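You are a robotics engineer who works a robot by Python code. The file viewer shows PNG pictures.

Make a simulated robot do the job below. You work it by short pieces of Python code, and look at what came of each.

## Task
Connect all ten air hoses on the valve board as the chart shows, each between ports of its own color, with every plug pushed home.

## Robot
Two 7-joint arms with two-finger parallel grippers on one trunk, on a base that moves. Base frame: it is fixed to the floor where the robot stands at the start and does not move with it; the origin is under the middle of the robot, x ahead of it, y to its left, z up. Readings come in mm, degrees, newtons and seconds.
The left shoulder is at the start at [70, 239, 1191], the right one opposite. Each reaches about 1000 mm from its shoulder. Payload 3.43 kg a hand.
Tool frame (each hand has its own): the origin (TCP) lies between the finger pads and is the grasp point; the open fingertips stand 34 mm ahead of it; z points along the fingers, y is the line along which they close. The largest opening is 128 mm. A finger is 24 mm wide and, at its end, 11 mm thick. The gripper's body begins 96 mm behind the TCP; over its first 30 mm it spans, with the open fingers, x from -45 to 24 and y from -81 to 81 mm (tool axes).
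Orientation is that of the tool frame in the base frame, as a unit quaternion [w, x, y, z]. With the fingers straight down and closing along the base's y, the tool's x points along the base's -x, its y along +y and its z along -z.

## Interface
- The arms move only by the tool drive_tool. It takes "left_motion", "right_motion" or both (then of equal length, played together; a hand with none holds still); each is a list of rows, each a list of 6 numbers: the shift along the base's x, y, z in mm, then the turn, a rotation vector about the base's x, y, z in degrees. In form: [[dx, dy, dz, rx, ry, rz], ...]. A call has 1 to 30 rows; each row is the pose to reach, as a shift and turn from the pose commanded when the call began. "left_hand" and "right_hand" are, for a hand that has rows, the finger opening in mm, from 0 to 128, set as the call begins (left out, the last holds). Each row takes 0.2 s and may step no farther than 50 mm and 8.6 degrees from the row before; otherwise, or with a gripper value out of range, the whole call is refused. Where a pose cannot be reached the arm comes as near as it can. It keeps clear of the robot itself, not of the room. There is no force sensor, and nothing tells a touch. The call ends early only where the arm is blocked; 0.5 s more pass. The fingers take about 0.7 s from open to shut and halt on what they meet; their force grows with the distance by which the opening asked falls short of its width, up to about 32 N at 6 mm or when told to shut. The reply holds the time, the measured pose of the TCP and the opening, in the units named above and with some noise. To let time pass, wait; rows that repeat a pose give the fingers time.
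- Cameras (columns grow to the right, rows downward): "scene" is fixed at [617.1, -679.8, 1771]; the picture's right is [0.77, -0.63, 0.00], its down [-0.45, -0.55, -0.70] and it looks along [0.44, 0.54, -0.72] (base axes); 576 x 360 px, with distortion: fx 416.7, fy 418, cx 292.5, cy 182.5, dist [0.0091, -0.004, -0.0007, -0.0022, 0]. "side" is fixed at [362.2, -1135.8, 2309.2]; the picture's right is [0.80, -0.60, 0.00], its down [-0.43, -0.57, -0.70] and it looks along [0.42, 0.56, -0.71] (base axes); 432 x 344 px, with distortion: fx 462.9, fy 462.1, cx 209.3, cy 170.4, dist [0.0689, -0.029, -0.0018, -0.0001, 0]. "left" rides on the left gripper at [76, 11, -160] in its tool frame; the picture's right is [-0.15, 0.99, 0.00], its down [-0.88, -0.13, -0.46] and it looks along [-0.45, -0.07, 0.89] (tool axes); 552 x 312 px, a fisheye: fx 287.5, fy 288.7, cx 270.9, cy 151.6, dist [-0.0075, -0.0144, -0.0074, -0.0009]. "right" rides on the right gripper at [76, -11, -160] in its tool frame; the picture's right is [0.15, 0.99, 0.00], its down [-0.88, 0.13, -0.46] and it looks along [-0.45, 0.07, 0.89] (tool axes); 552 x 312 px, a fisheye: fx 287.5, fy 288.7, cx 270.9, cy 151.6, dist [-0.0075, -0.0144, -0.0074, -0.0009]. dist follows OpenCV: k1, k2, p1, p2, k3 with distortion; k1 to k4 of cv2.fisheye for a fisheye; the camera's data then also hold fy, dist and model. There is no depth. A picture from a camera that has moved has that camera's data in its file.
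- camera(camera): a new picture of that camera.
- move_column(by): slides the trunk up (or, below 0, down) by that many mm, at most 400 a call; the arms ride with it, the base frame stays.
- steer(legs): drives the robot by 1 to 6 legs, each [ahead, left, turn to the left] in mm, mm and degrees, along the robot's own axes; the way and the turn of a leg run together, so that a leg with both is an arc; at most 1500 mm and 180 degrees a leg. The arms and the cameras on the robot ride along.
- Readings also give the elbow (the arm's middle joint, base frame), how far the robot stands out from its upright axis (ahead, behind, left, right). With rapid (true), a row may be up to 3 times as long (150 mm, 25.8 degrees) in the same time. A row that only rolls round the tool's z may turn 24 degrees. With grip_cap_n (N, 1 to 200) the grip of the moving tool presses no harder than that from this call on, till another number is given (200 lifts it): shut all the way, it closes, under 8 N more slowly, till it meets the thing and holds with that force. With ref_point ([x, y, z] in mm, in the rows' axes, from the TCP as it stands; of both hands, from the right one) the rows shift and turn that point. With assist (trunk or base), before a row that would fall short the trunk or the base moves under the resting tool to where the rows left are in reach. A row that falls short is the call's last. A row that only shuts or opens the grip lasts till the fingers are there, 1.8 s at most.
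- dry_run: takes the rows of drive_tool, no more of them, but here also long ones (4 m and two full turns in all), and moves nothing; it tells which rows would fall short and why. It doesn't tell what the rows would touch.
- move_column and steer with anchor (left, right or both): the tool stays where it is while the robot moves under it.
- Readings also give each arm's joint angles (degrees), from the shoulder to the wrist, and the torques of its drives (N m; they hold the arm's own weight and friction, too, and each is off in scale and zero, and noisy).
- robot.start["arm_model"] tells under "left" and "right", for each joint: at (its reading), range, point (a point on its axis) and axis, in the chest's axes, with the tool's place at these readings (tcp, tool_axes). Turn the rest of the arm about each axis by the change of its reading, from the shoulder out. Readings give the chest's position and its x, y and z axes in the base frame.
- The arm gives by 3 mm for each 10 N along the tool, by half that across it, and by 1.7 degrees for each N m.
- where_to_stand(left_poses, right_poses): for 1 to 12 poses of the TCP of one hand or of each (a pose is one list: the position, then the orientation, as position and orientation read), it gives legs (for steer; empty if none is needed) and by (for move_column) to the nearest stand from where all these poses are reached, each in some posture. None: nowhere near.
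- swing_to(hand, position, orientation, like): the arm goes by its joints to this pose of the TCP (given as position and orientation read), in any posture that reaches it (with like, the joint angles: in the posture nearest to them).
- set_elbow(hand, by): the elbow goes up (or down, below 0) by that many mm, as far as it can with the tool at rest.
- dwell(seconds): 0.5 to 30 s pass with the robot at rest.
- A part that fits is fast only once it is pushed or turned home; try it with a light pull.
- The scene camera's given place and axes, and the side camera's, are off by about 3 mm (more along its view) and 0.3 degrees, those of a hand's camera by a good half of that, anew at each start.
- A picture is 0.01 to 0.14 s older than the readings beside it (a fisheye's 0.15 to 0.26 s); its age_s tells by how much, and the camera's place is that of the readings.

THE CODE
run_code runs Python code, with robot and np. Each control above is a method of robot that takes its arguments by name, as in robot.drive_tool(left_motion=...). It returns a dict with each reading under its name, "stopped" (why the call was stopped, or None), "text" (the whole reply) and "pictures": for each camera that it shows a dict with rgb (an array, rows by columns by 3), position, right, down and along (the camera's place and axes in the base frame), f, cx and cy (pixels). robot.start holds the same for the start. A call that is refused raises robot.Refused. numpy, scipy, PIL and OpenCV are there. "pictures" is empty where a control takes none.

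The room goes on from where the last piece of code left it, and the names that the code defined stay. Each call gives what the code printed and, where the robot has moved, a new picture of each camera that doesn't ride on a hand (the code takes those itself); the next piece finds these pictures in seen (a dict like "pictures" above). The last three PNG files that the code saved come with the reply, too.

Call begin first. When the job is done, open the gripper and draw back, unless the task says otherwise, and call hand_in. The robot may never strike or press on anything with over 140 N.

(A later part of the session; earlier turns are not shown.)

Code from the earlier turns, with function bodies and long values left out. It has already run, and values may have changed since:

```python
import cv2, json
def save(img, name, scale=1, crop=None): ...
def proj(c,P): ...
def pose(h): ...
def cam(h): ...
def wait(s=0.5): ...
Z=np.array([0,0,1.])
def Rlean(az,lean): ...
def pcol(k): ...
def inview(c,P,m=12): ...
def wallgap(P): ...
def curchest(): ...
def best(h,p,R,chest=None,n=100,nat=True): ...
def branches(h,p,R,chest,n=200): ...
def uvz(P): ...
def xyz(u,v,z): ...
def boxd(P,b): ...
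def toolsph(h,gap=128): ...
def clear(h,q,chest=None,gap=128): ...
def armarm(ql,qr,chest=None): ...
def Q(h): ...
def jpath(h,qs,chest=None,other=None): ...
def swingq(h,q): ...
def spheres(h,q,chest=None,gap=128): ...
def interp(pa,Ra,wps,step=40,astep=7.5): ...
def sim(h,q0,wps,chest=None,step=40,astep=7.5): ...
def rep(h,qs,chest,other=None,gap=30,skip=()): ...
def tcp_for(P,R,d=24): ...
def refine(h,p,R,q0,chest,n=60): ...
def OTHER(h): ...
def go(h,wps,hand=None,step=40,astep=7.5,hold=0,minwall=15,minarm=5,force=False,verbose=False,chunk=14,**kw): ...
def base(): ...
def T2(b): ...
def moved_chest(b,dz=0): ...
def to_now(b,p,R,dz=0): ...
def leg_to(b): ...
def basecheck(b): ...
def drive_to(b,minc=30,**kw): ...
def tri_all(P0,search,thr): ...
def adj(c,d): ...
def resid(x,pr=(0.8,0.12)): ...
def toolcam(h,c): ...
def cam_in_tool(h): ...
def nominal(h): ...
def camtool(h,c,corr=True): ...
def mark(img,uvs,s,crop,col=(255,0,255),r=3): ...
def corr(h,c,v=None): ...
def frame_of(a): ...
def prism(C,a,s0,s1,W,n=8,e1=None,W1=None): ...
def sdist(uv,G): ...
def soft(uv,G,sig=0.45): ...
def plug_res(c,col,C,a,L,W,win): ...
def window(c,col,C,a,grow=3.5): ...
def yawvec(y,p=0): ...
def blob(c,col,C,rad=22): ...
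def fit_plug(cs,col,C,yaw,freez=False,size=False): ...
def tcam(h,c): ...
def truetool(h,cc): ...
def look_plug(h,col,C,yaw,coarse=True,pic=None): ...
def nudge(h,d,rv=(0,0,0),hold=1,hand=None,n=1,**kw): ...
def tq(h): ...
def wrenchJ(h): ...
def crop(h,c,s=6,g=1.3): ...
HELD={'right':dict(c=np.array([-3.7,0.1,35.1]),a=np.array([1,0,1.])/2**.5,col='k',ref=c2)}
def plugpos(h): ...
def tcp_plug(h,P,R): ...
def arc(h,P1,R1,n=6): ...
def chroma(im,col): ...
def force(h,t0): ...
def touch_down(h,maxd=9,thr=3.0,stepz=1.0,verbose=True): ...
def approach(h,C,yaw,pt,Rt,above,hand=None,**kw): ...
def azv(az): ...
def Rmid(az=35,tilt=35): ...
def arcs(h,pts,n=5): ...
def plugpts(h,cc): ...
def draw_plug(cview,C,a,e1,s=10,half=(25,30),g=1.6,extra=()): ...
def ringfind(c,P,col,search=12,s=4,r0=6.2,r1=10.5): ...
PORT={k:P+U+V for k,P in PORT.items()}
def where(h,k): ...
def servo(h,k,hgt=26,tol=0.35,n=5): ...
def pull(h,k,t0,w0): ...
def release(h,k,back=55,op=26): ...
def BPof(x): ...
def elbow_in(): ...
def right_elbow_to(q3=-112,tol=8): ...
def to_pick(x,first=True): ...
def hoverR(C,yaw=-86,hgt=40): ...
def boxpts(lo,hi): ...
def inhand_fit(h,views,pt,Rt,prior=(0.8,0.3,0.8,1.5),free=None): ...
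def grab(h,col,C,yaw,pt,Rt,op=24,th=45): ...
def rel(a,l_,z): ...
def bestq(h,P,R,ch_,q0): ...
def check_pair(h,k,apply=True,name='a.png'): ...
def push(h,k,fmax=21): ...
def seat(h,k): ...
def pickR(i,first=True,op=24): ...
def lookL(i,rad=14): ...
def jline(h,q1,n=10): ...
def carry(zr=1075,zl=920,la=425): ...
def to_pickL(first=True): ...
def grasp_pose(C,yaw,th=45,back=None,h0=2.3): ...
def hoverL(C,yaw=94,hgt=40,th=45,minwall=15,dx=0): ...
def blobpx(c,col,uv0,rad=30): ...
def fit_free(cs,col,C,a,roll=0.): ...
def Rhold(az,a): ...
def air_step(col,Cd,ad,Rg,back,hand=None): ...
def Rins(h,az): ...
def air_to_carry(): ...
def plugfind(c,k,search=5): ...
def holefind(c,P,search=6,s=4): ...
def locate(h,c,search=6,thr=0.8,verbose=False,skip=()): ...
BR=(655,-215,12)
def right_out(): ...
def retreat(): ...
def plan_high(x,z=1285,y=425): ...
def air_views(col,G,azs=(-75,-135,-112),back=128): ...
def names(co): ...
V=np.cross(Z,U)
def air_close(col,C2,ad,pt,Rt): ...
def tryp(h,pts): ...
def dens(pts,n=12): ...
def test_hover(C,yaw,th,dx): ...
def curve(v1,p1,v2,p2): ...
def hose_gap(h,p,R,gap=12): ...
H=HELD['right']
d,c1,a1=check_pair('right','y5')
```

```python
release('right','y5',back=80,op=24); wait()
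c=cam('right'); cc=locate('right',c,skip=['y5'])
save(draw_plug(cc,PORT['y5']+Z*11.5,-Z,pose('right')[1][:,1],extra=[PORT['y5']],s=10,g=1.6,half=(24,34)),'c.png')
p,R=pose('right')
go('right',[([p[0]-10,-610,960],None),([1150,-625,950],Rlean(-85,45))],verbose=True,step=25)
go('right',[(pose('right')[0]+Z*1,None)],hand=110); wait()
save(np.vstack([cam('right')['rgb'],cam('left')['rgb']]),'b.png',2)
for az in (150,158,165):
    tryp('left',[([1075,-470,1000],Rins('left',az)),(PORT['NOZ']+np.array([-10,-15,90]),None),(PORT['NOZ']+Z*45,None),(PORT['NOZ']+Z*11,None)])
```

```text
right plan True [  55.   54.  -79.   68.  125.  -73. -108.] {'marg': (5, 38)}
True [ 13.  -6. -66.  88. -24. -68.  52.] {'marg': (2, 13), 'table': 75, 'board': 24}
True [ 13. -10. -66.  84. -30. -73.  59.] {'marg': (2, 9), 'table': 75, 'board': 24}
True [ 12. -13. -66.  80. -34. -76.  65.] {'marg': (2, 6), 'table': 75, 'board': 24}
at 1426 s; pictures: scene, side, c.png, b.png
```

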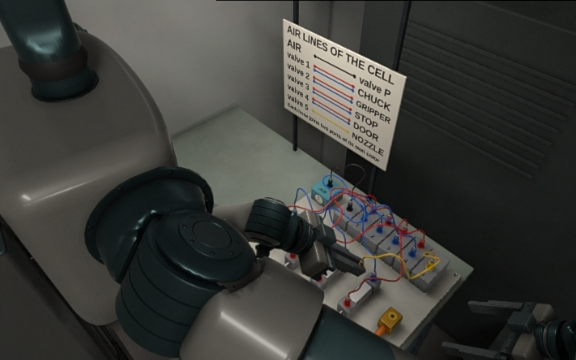

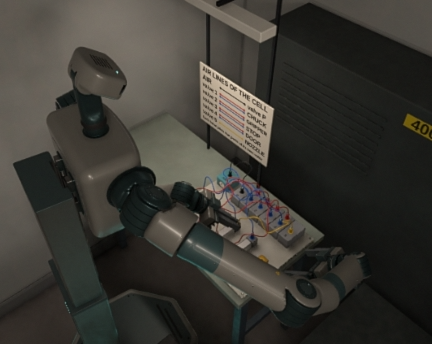

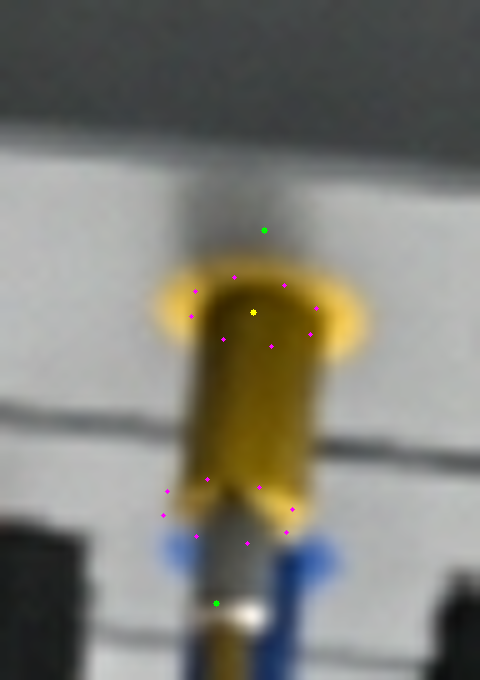

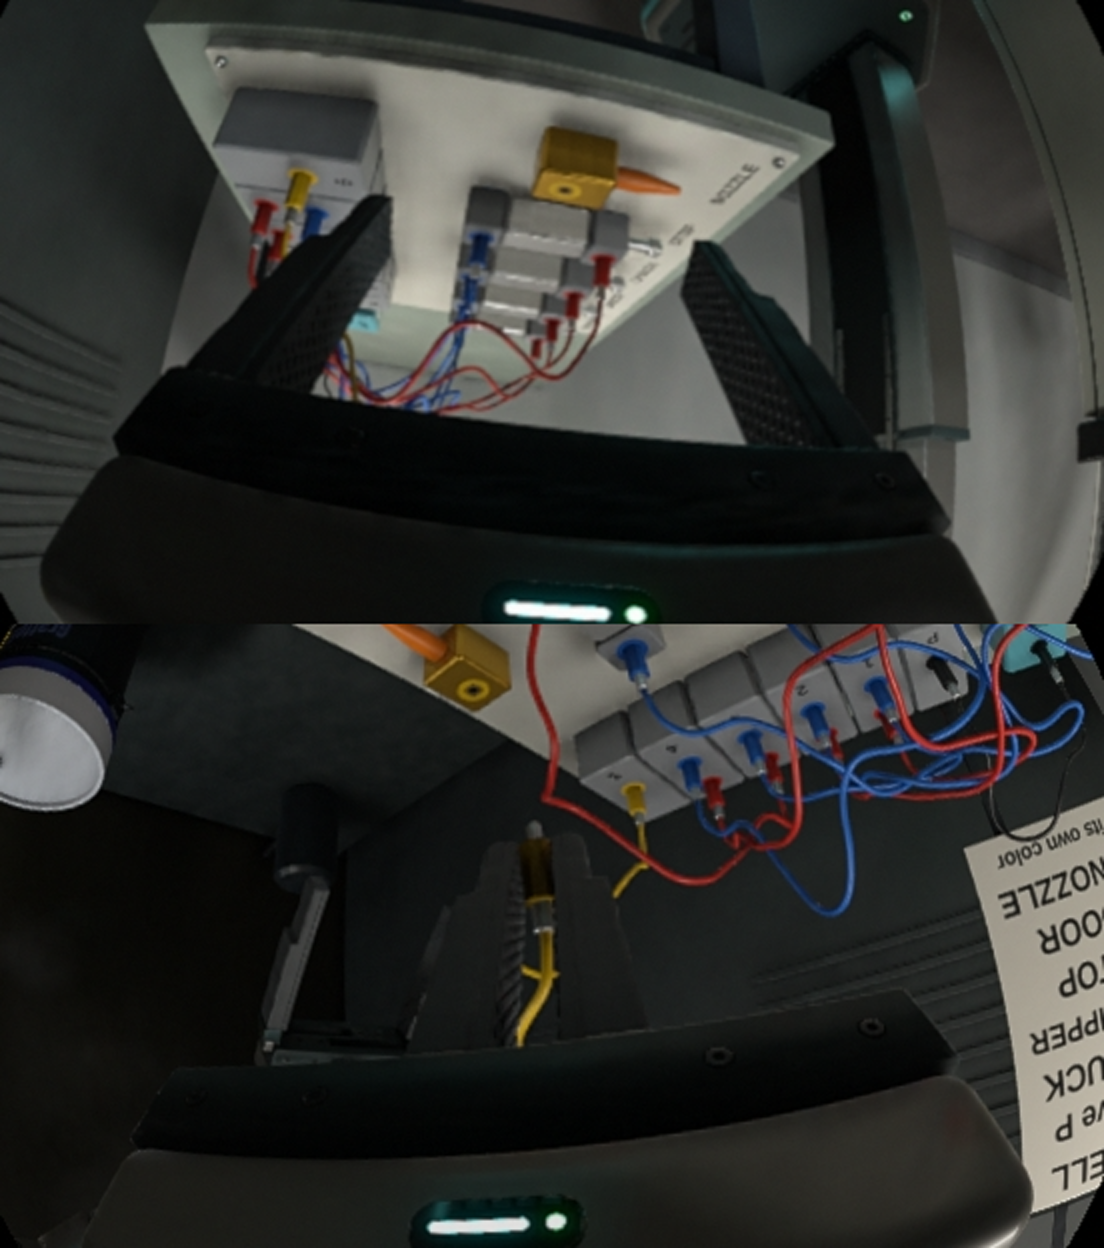

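```python
go('left',arcs('left',[([1075,-475,1000],Rins('left',161))]),step=20,verbose=True)
go('left',arcs('left',[(PORT['NOZ']+np.array([-12,-18,95]),None)]),step=20,verbose=True); wait()
save(np.vstack([cam('right')['rgb'],cam('left')['rgb']]),'c.png',2)
go('left',arcs('left',[(PORT['NOZ']+Z*45,None)]),step=15,verbose=True); wait()
locate('left',cam('left'),verbose=True)
servo('left','NOZ',32,tol=0.8); d,c1,a1=check_pair('left','NOZ'); print(c1,a1,HELD['left']['c'])
```

```text
left plan True [ 14. -16. -66. 104. -31. -97.  48.] {'marg': (2, 7)}
left plan True [ 31. -10. -84.  93. -13. -94.  75.] {'marg': (6, 12)}
left plan True [ 29.  -7. -85.  88. -15. -87.  77.] {'marg': (2, 14), 'board': 61}
left pnp [ 0.66 -0.64  0.71 -0.02  0.07 -0.07] {'b1*': [-0.4, -0.1], 'r2*': [1.4, 1.1], 'b2*': [-0.5, 0.0], 'b4*': [0.7, -0.0], 'y5*': [-0.0, -0.2], 'CHb*': [0.0, -0.1], 'NOZ': [-0.0, 0.0]}
servo 2 [ 0.51 -0.13 32.38] rings 7
in-hand change [-1.38  0.87  3.24  2.98] res 0.39 rings 7 1 dist 375
plug [ 0.48 -0.15 32.42] [-0.01 -0.   -1.  ]
[-2.71  0.92 33.76] [0.74 0.   0.67] [-4.02  0.05 37.03]
at 1436 s; pictures: scene, side, c.png, a.png, b.png
```

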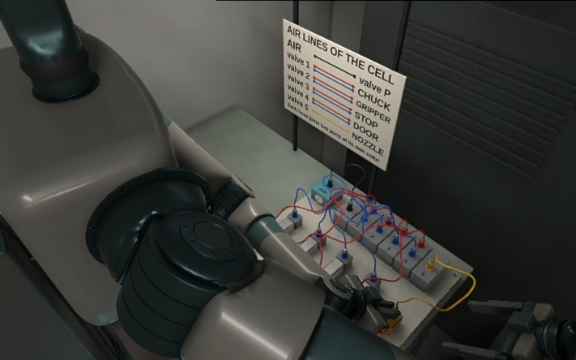

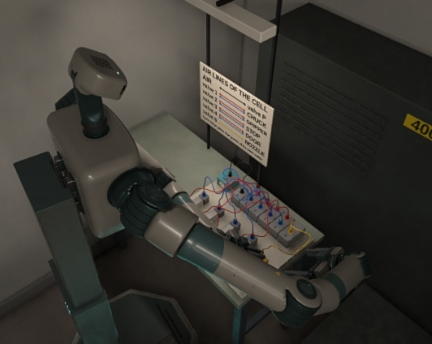

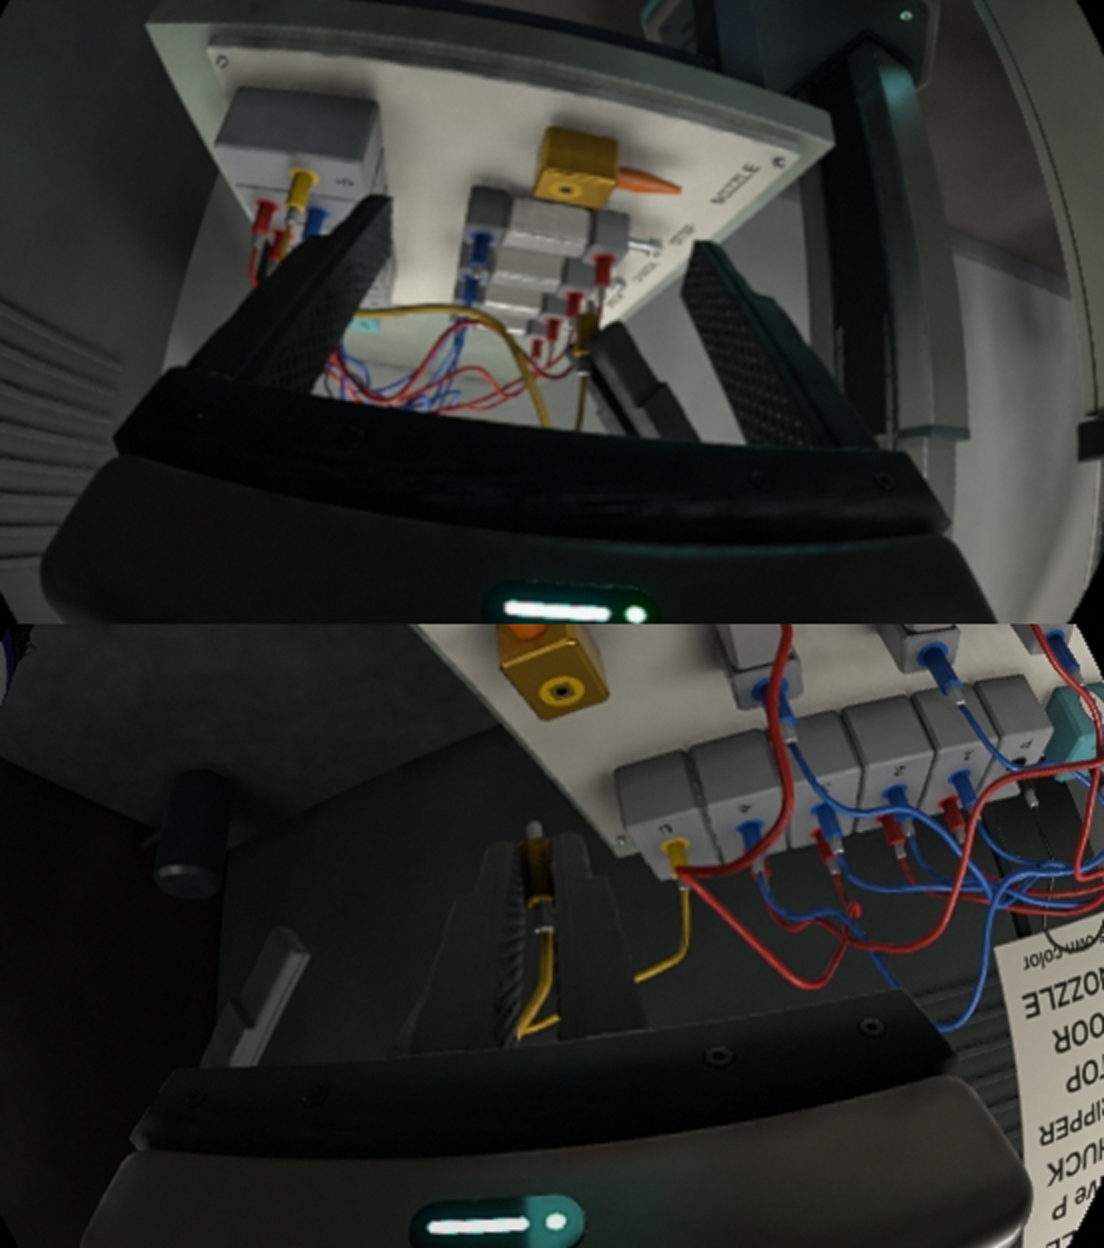

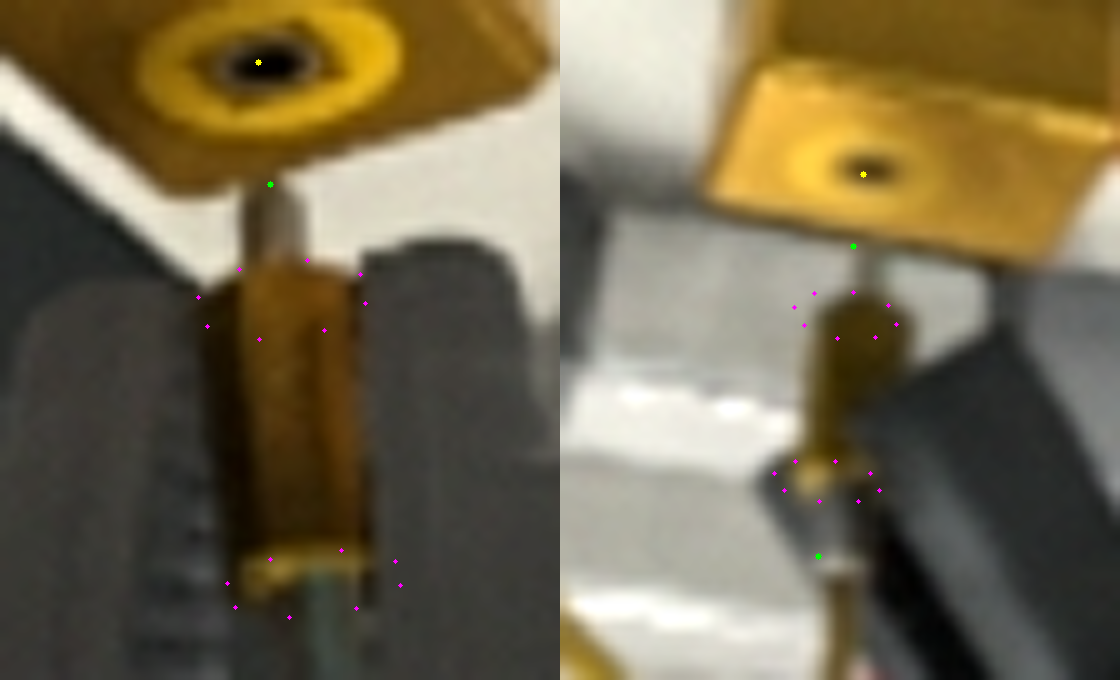

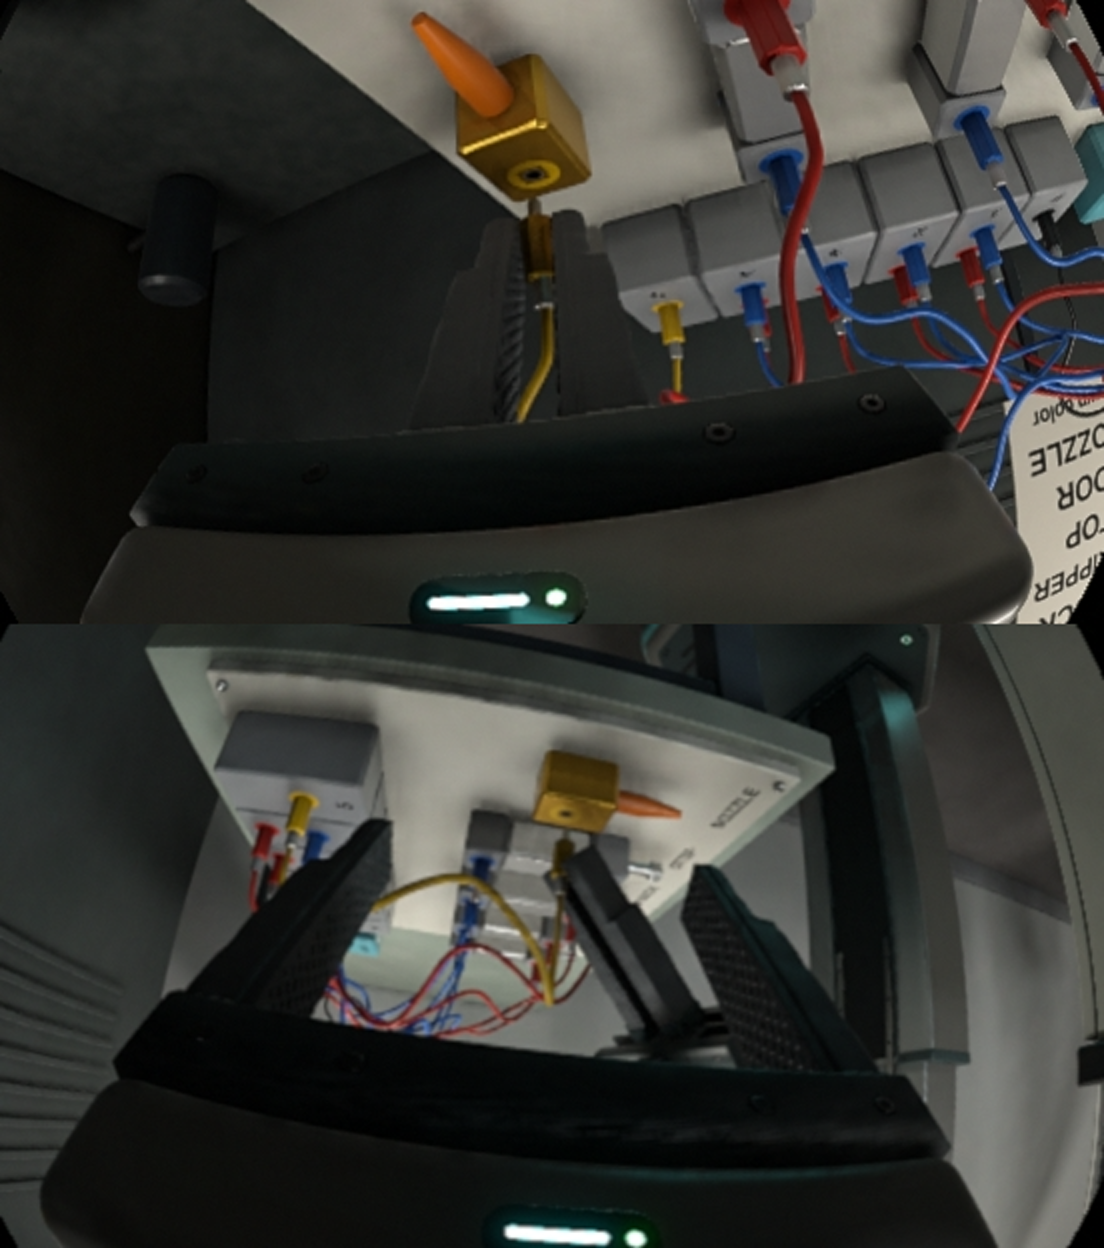

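```python
def pair2(h,k):
    o=OTHER(h); wait(); cc=locate(h,cam(h),verbose=True); co=locate(o,cam(o),verbose=True); pt,Rt=truetool(h,cc)
    d,(c1,a1),e=inhand_fit(h,[cc,co],pt,Rt)
    C,a,Rt=plugpts(h,cc); print('change',d,round(e,2),'plug',C-PORT[k],a)
    save(np.hstack([draw_plug(v,C,a,Rt[:,1],extra=[PORT[k]],s=10,g=1.6,half=(28,34)) for v in(cc,co)]),'a.png')
    return d,c1,a1
d,c1,a1=pair2('left','NOZ'); print(c1,a1)
```

```text
left pnp [ 2.   -0.19  0.41  0.02  0.   -0.07] {'b1*': [-0.4, -0.2], 'r2*': [0.7, -0.3], 'b2*': [-0.4, 0.3], 'b4*': [0.6, 0.1], 'y5*': [-0.1, -0.1], 'CHb*': [-0.1, -0.1], 'STb*': [0.4, 0.6], 'NOZ': [-0.1, -0.1]}
right pnp [-0.86 -0.07  2.65 -0.02 -0.03  0.1 ] {'y5*': [0.1, -0.2], 'NOZ': [-0.1, 0.1]}
change [-0.87  0.93  1.42  0.91] 0.38 plug [-0.16 -0.36 32.35] [-0.01 -0.   -1.  ]
[-3.63  0.98 35.41] [0.72 0.   0.7 ]
at 1436 s; pictures: scene, side, a.png
```

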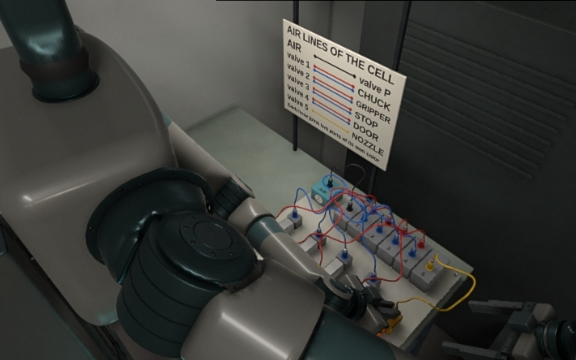

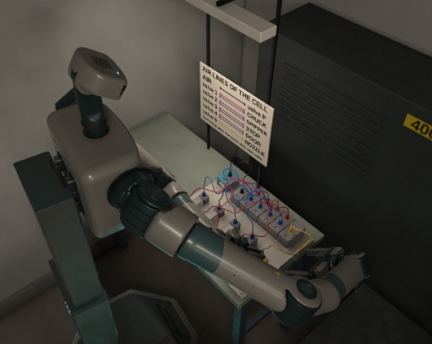

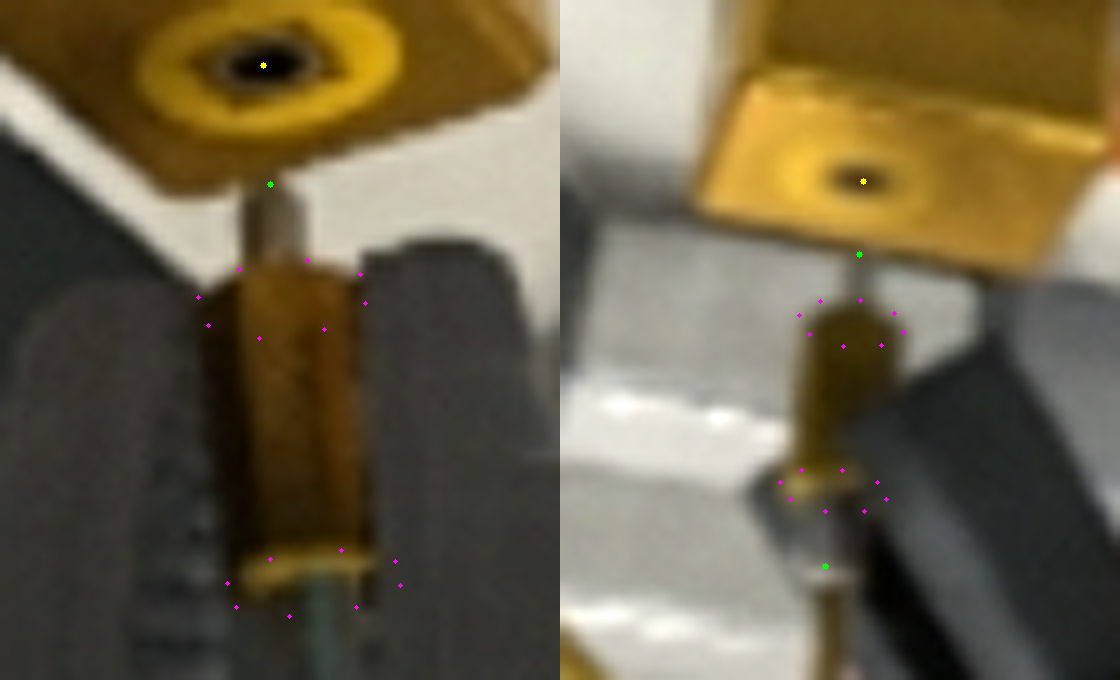

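```python
H=HELD['left']; H['c']=H['c']+0.5*(c1-H['c']); H['c'][1]=0.2
def where_in(h,k):
    cc=locate(h,cam(h)); C,a,Rt=plugpts(h,cc); return C-PORT[k],cc
for i in range(5):
    w,cc=where_in('left','NOZ'); e=np.array([0,0,27.5])-w
    print(w,cc['n'])
    if np.hypot(*e[:2])<0.4 and abs(e[2])<1.5: break
    nudge('left',e,n=1); wait()
pair2('left','NOZ')
w,f,t0,cc,ok=push('left','NOZ')
C,a,Rt=plugpts('left',cc); co=locate('right',cam('right'),skip=['NOZ'])
save(np.hstack([draw_plug(v,C,a,Rt[:,1],extra=[PORT['NOZ']],s=8,g=1.6,half=(28,34)) for v in(cc,co)]),'c.png')
if w[2]<14: print('pull ok',pull('left','NOZ',t0,w))
else: nudge('left',[0,0,float(f[2]*0.45)],n=2)
```

```text
[-0.97 -0.19 32.92] 8
[ 0.2   0.35 27.45] 8
[ 0.31 -0.04 27.27] 8
left pnp [ 1.23 -1.03 -0.26  0.03  0.   -0.11] {'b1*': [-0.3, -0.1], 'r2*': [0.7, -0.5], 'b2*': [-0.4, 0.1], 'b4*': [0.4, 0.1], 'y5*': [-0.1, -0.0], 'CHb*': [0.0, -0.1], 'STb*': [0.1, 0.4], 'NOZ': [-0.0, -0.0]}
right pnp [-1.04 -0.19  3.28 -0.01 -0.03  0.08] {'y5*': [0.1, -0.1], 'NOZ': [-0.1, 0.1]}
change [-0.34  1.02  0.92  1.5 ] 0.44 plug [ 0.28 -0.03 27.29] [-0.01 -0.   -1.  ]
push 25.7/1 22.8/-1 21.0/2 20.3/1 19.1/3 18.5/4 17.5/5 16.7/7 16.3/10 15.3/12 13.3/9 11.5/9 11.2/12 11.2/14 11.2/17 11.2/20 11.3/22
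end [ 0.06  0.71 11.33] [-0.9   2.13 22.34] rings 8
pull [ 1.71 -4.04 -3.46] height 11.59 was 11.33
pull ok True
at 1453 s; pictures: scene, side, a.png, c.png
```

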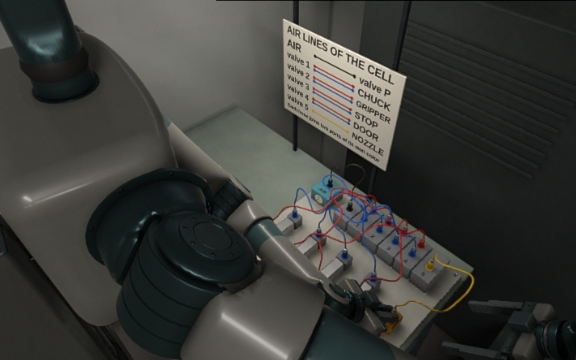

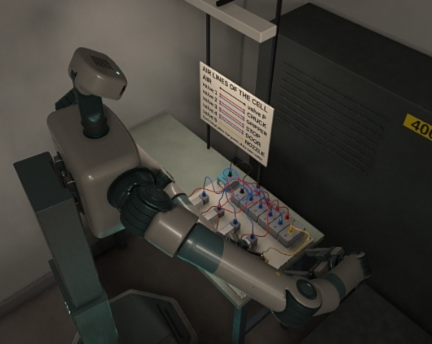

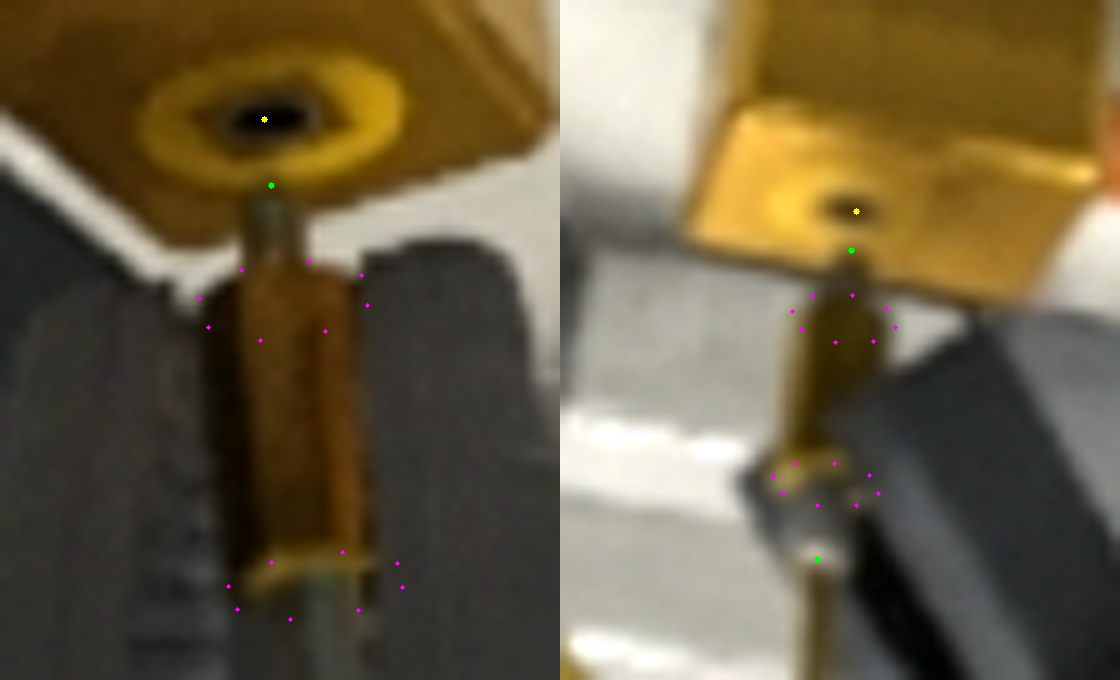

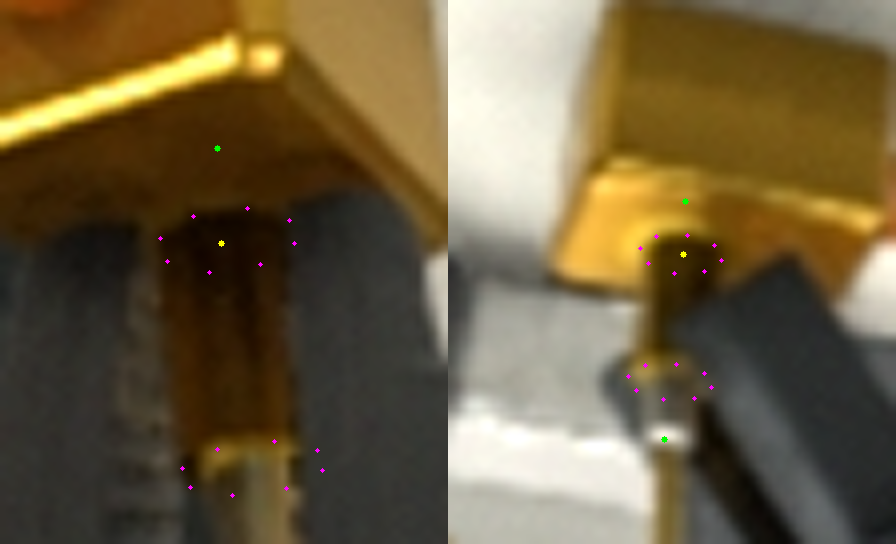

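```python
release('left','NOZ',back=55); wait()
c=cam('left'); cc=locate('left',c,skip=['NOZ'])
save(draw_plug(cc,PORT['NOZ']+Z*11.5,-Z,pose('left')[1][:,1],extra=[PORT['NOZ']],s=10,g=1.6,half=(28,34)),'c.png')
INS=[('left',c),('right',cam('right'))]
p,R=pose('left')
go('left',[(p+np.array([-45,-5,25]),None),([975,-400,935],Rlean(160,48))],verbose=True,step=20); wait()
INS+=[('left',cam('left')),('right',cam('right'))]
save(np.vstack([INS[-2][1]['rgb'],INS[-1][1]['rgb']]),'b.png',2)
```

```text
left plan True [  23.   -0.  -93.  109.  -25. -102.   78.] {'marg': (6, 13), 'board': 72}
at 1459 s; pictures: scene, side, c.png, b.png
```

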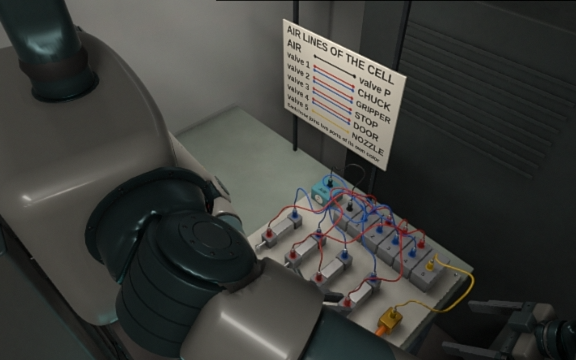

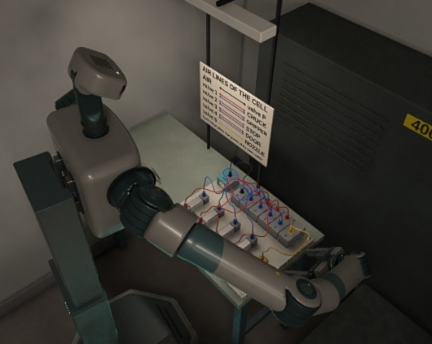

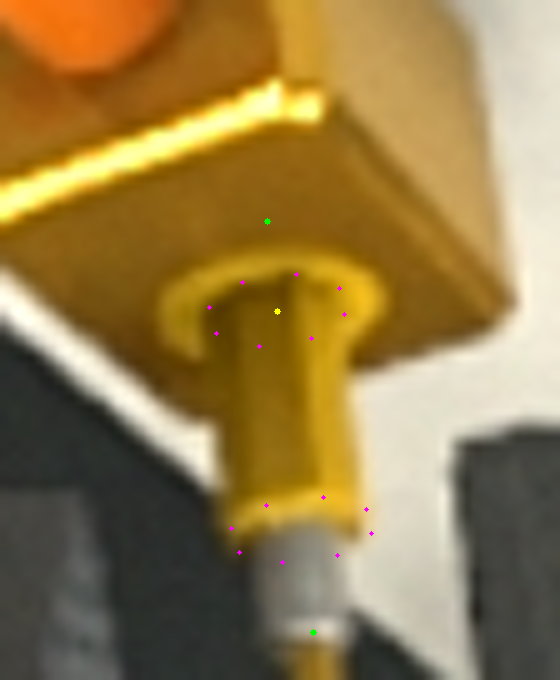

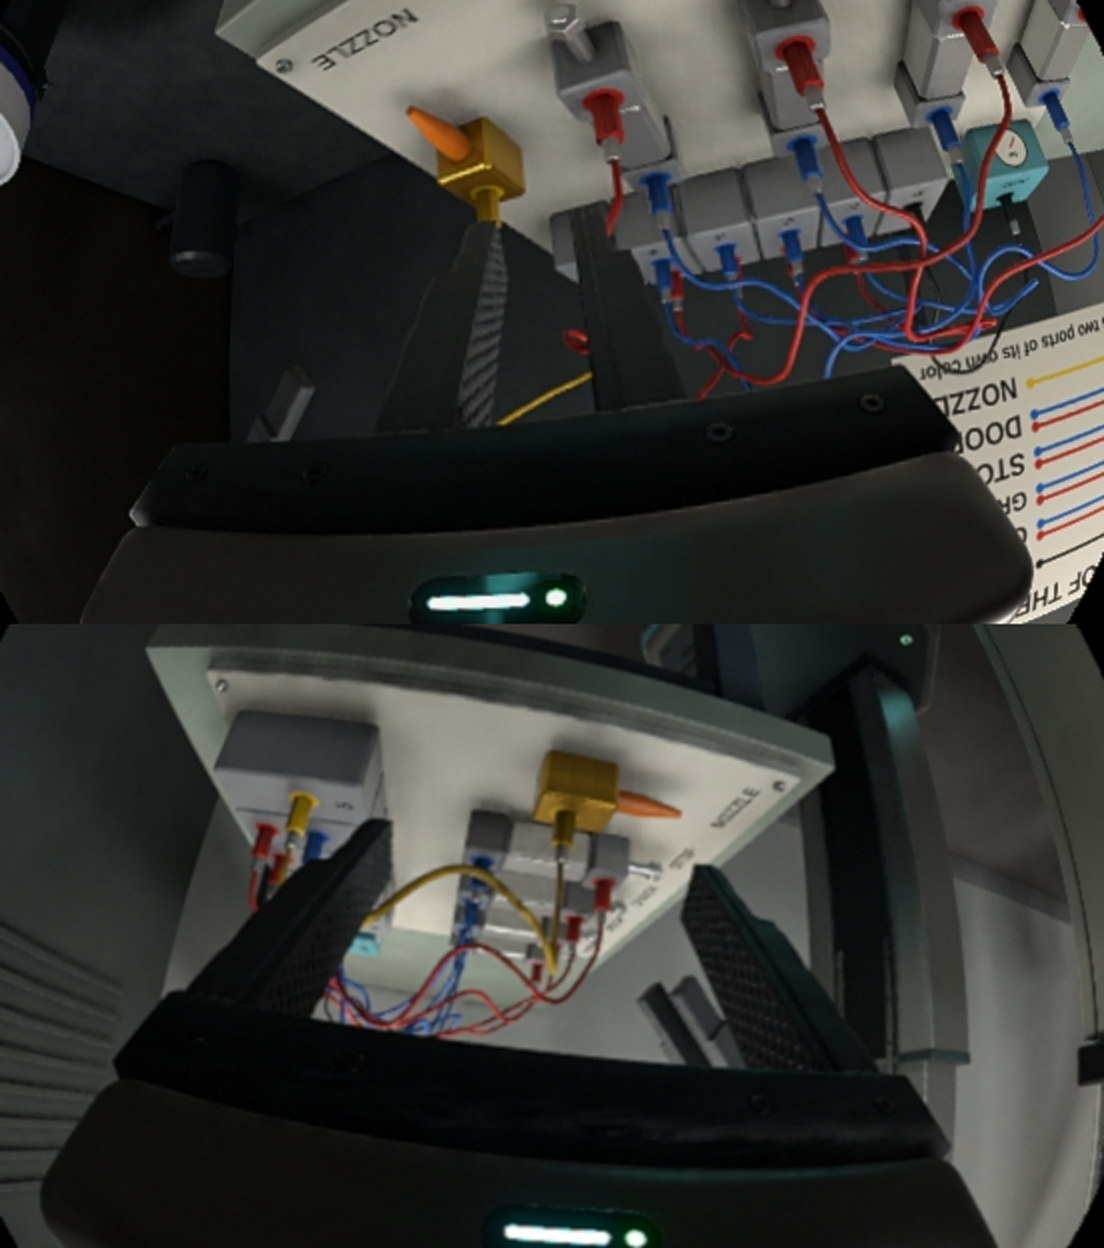

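```python
go('right',[([1160,-650,1010],None),([1170,-580,1100],Rlean(-92,42))],verbose=True,step=25); wait()
INS.append(('right',cam('right')))
for y_,az in [(-330,165),(-235,170),(-140,170)]:
    go('left',[([968,y_,925],Rlean(az,50))],hand=100,verbose=True,step=30); wait()
    INS.append(('left',cam('left')))
save(np.vstack([INS[-3][1]['rgb'],INS[-2][1]['rgb']]),'a.png',2)
save(np.vstack([INS[-1][1]['rgb'],INS[-4][1]['rgb']]),'b.png',2)
```

```text
right plan True [ 69.  61. -81.  90. 122. -69. -81.] {'marg': (5, 37)}
left plan True [  21.    7.  -95.  115.  -30. -104.   82.] {'marg': (6, 11), 'board': 86}
left plan True [  19.   18.  -95.  125.  -34. -107.   85.] {'marg': (6, 8), 'board': 86}
left plan True [ 10.  32. -86. 133. -38. -96.  81.] {'marg': (4, 11), 'board': 87}
at 1467 s; pictures: scene, side, a.png, b.png
```

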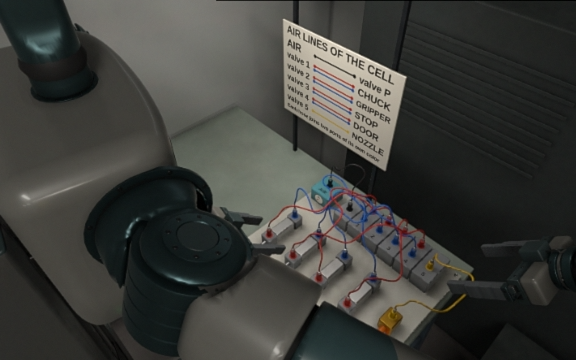

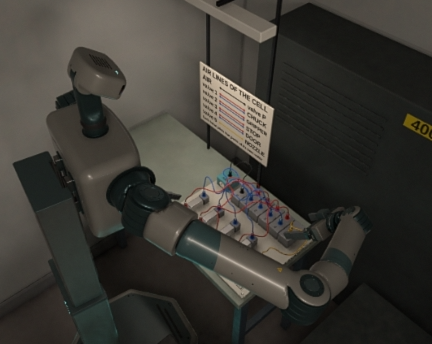

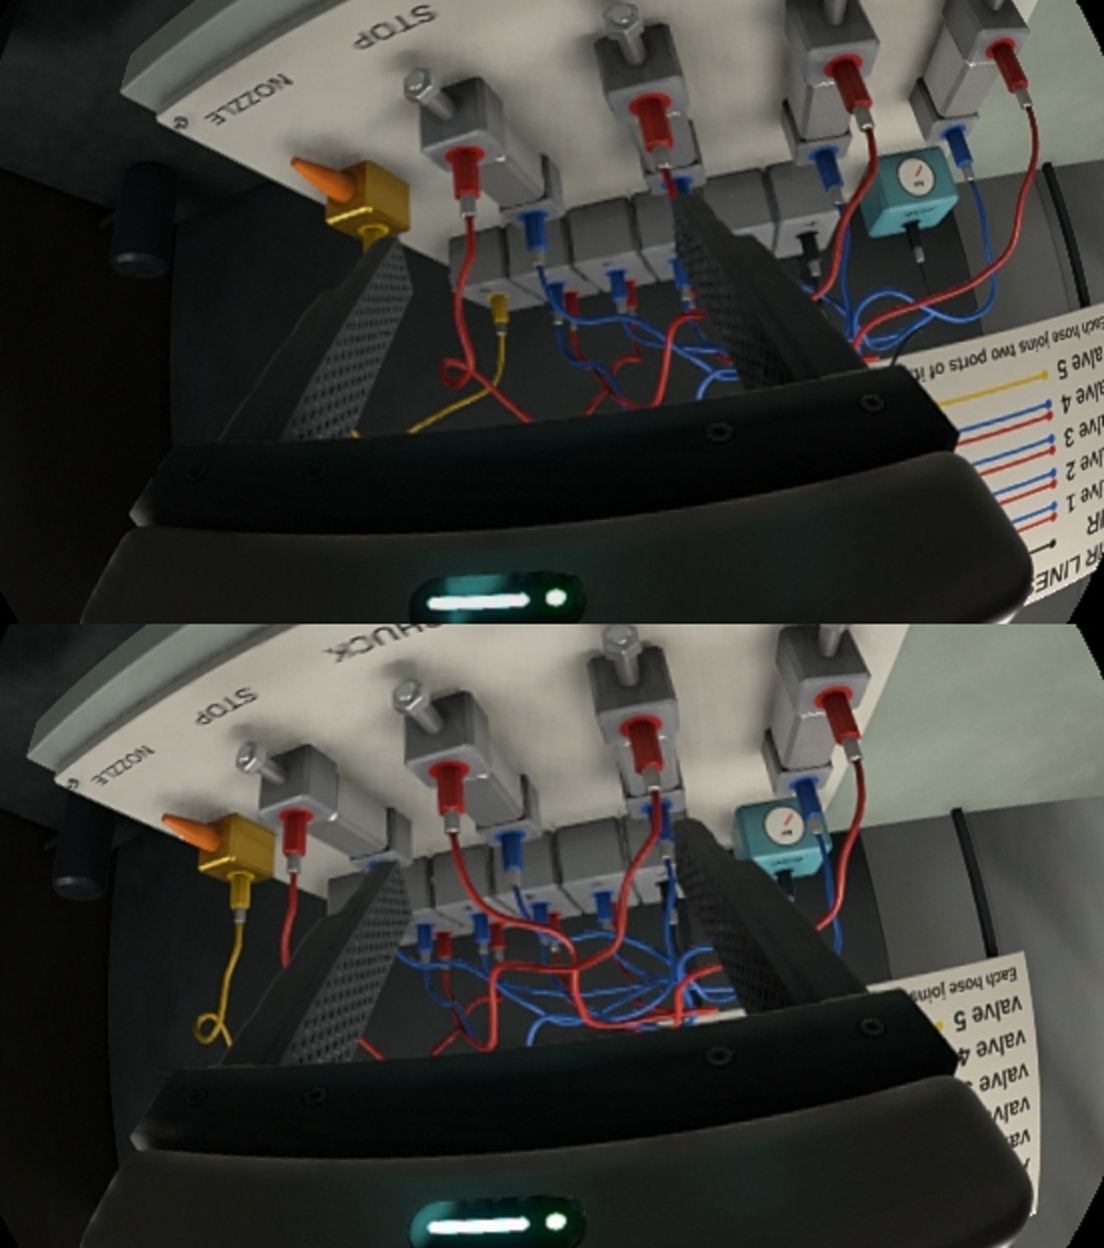

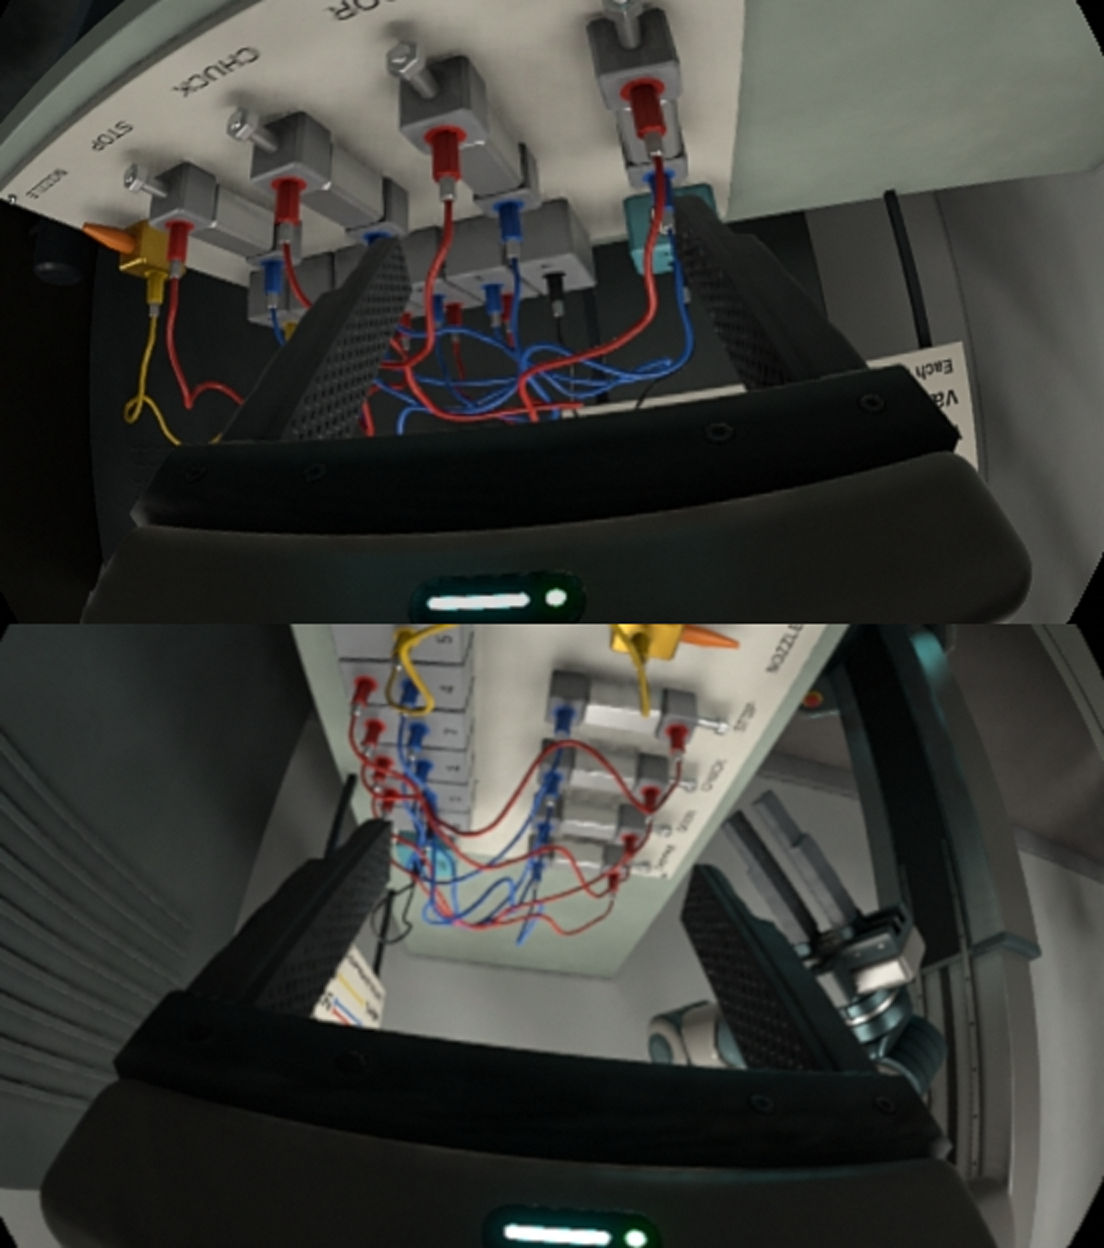

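```python
go('right',[(pose('right')[0]+Z*5,None)],hand=24)
print(basecheck(BR)); drive_to(BR); wait()
for k in ('r4','r3','r2'):
    go('right',[(PORT[k]+np.array([55,-55,255]),Rlean(-58,45))] if k=='r4' else [(pose('right')[0]+Z*1,None)],verbose=True,step=30)
    go('right',[(PORT[k]+np.array([55,-55,135]),Rlean(-58,45))],verbose=True,step=25); wait()
    INS.append(('right',cam('right')))
p,R=pose('right')
go('right',[(p+np.array([0,-20,130]),None),([1300,-450,1115],Rlean(-75,45)),([1190,-520,1115],Rlean(-95,42))],verbose=True,step=30)
go('left',[([985,20,925],Rlean(170,50)),([1110,70,915],Rlean(140,48))],hand=100,verbose=True,step=30); wait()
INS.append(('left',cam('left')))
save(np.vstack([INS[-4][1]['rgb'],INS[-2][1]['rgb']]),'a.png',2)
save(INS[-1][1]['rgb'],'b.png',2)
```

```text
{'lboard': 87}
right plan True [  73.   45.  -81.   51.  125.  -96. -110.] {'marg': (6, 19), 'black': 87}
right plan True [  65.   36.  -80.   32.  122.  -94. -124.] {'marg': (6, 19), 'black': 87}
right plan True [  65.   36.  -80.   33.  122.  -94. -124.] {'marg': (6, 21), 'black': 87}
right plan True [  64.   35.  -80.   40.  122.  -90. -117.] {'marg': (6, 22), 'black': 86}
right plan True [  65.   35.  -81.   40.  123.  -89. -117.] {'marg': (6, 26), 'black': 86}
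right plan True [  65.   32.  -81.   44.  122.  -86. -112.] {'marg': (6, 27), 'black': 86}
right plan True [ 62.  87. -81. 111. 123. -52. -72.] {'marg': (6, 25), 'black': 87}
left plan True [ 49.  58. -99. 115.   3. -23.  58.] {'marg': (4, 9), 'board': 80, 'wall': 13}
Traceback (most recent call last):
  File "code169", line 9, in <module>
    go('left',[([985,20,925],Rlean(170,50)),([1110,70,915],Rlean(140,48))],hand=100,verbose=True,step=30); wait()
    ~~^^^^^^^^^^^^^^^^^^^^^^^^^^^^^^^^^^^^^^^^^^^^^^^^^^^^^^^^^^^^^^^^^^^^^^^^^^^^^^^^^^^^^^^^^^^^^^^^^^^
  File "code27", line 16, in go
    if bad and not force: raise RuntimeError(f'clearance {w}')
                          ^^^^^^^^^^^^^^^^^^^^^^^^^^^^^^^^^^^^
RuntimeError: clearance {'marg': (4, 9), 'board': 80, 'wall': 13}
at 1482 s; pictures: scene, side
```

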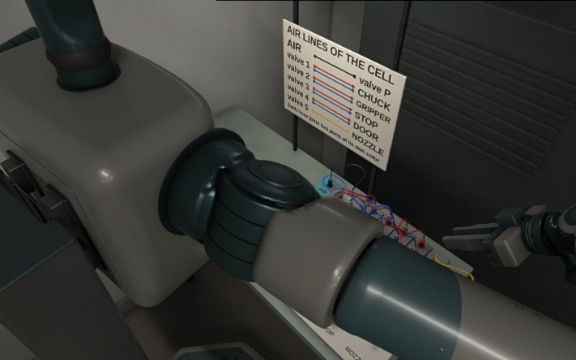

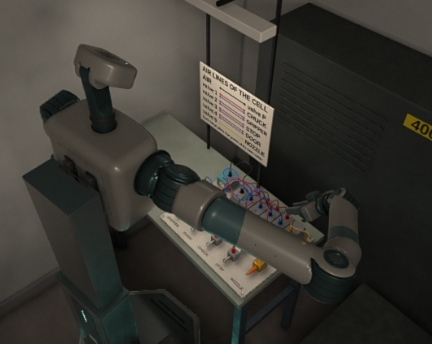

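```python
INS.append(('left',cam('left')))
LV=[(h,locate(h,c)) for h,c in INS]
def fingers_hide(h,c,P):
    uv=proj(c,P); return uv[1]>185 or not inview(c,P,22)
def tile(v,k):
    P=PORT[k]; d=np.linalg.norm(v['position']-P); s=max(4,int(round(d/42))); hw=max(8,int(70/s)); hh=max(12,int(125/s))
    im=draw_plug(v,P+Z*11.7,-Z,V,extra=[P],s=s,g=1.5,half=(hw,hh))
    im=cv2.resize(np.ascontiguousarray(im),(140,250)); im=np.ascontiguousarray(im[::-1,::-1])
    cv2.putText(im,k,(3,16),0,0.55,(0,255,0),2); return im
keys=['AIR','P','b1','b2','b3','b4','r1','r2','r3','r4','y5','NOZ','GRr','DOr','CHr','STr','GRb','DOb','CHb','STb']
T=[]
for k in keys:
    sc=[]
    for i,(h,v) in enumerate(LV):
        if fingers_hide(h,v,PORT[k]): continue
        s_=plugfind(v,k)[1] if pcol(k)!='k' and k!='NOZ' else 0.9
        sc.append((s_-np.linalg.norm(v['position']-PORT[k])/3000,i,s_))
    sc.sort(reverse=True); print(k,[(i,round(s_,2)) for _,i,s_ in sc[:3]])
    T.append(np.hstack([tile(LV[i][1],k) for _,i,_ in (sc+sc)[:2]]))
save(np.vstack([np.hstack(T[i:i+4]) for i in (0,4,8)]),'a.png')
save(np.vstack([np.hstack(T[i:i+4]) for i in (12,16)]),'b.png')
save(np.vstack([INS[-2][1]['rgb'],INS[-1][1]['rgb']]),'c.png',2)
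```

```text
AIR [(10, 0.9), (7, 0.9), (11, 0.9)]
P [(10, 0.9), (9, 0.9), (0, 0.9)]
b1 [(7, 0.94), (8, 0.9), (6, 0.91)]
b2 [(10, 0.98), (0, 0.96), (2, 0.96)]
b3 [(10, 0.98), (9, 0.97), (5, 0.95)]
b4 [(9, 0.97), (8, 0.97), (10, 0.95)]
r1 [(10, 0.96), (9, 0.96), (8, 0.96)]
r2 [(10, 0.96), (8, 0.96), (9, 0.95)]
r3 [(10, 0.96), (9, 0.97), (8, 0.95)]
r4 [(9, 0.96), (8, 0.97), (4, 0.96)]
y5 [(9, 0.96), (8, 0.96), (1, 0.97)]
NOZ [(0, 0.9), (2, 0.9), (1, 0.9)]
GRr [(7, 0.98), (11, 0.98), (6, 0.98)]
DOr [(7, 0.99), (6, 0.98), (5, 0.98)]
CHr [(5, 0.99), (6, 0.99), (2, 0.98)]
STr [(0, 0.98), (2, 0.99), (5, 0.99)]
GRb [(6, 0.95), (2, 0.95), (11, 0.91)]
DOb [(7, 0.99), (5, 0.98), (11, 0.98)]
CHb [(0, 0.98), (2, 0.98), (6, 0.99)]
STb [(2, 0.98), (5, 0.98), (10, 0.98)]
at 1482 s; pictures: a.png, b.png, c.png
```

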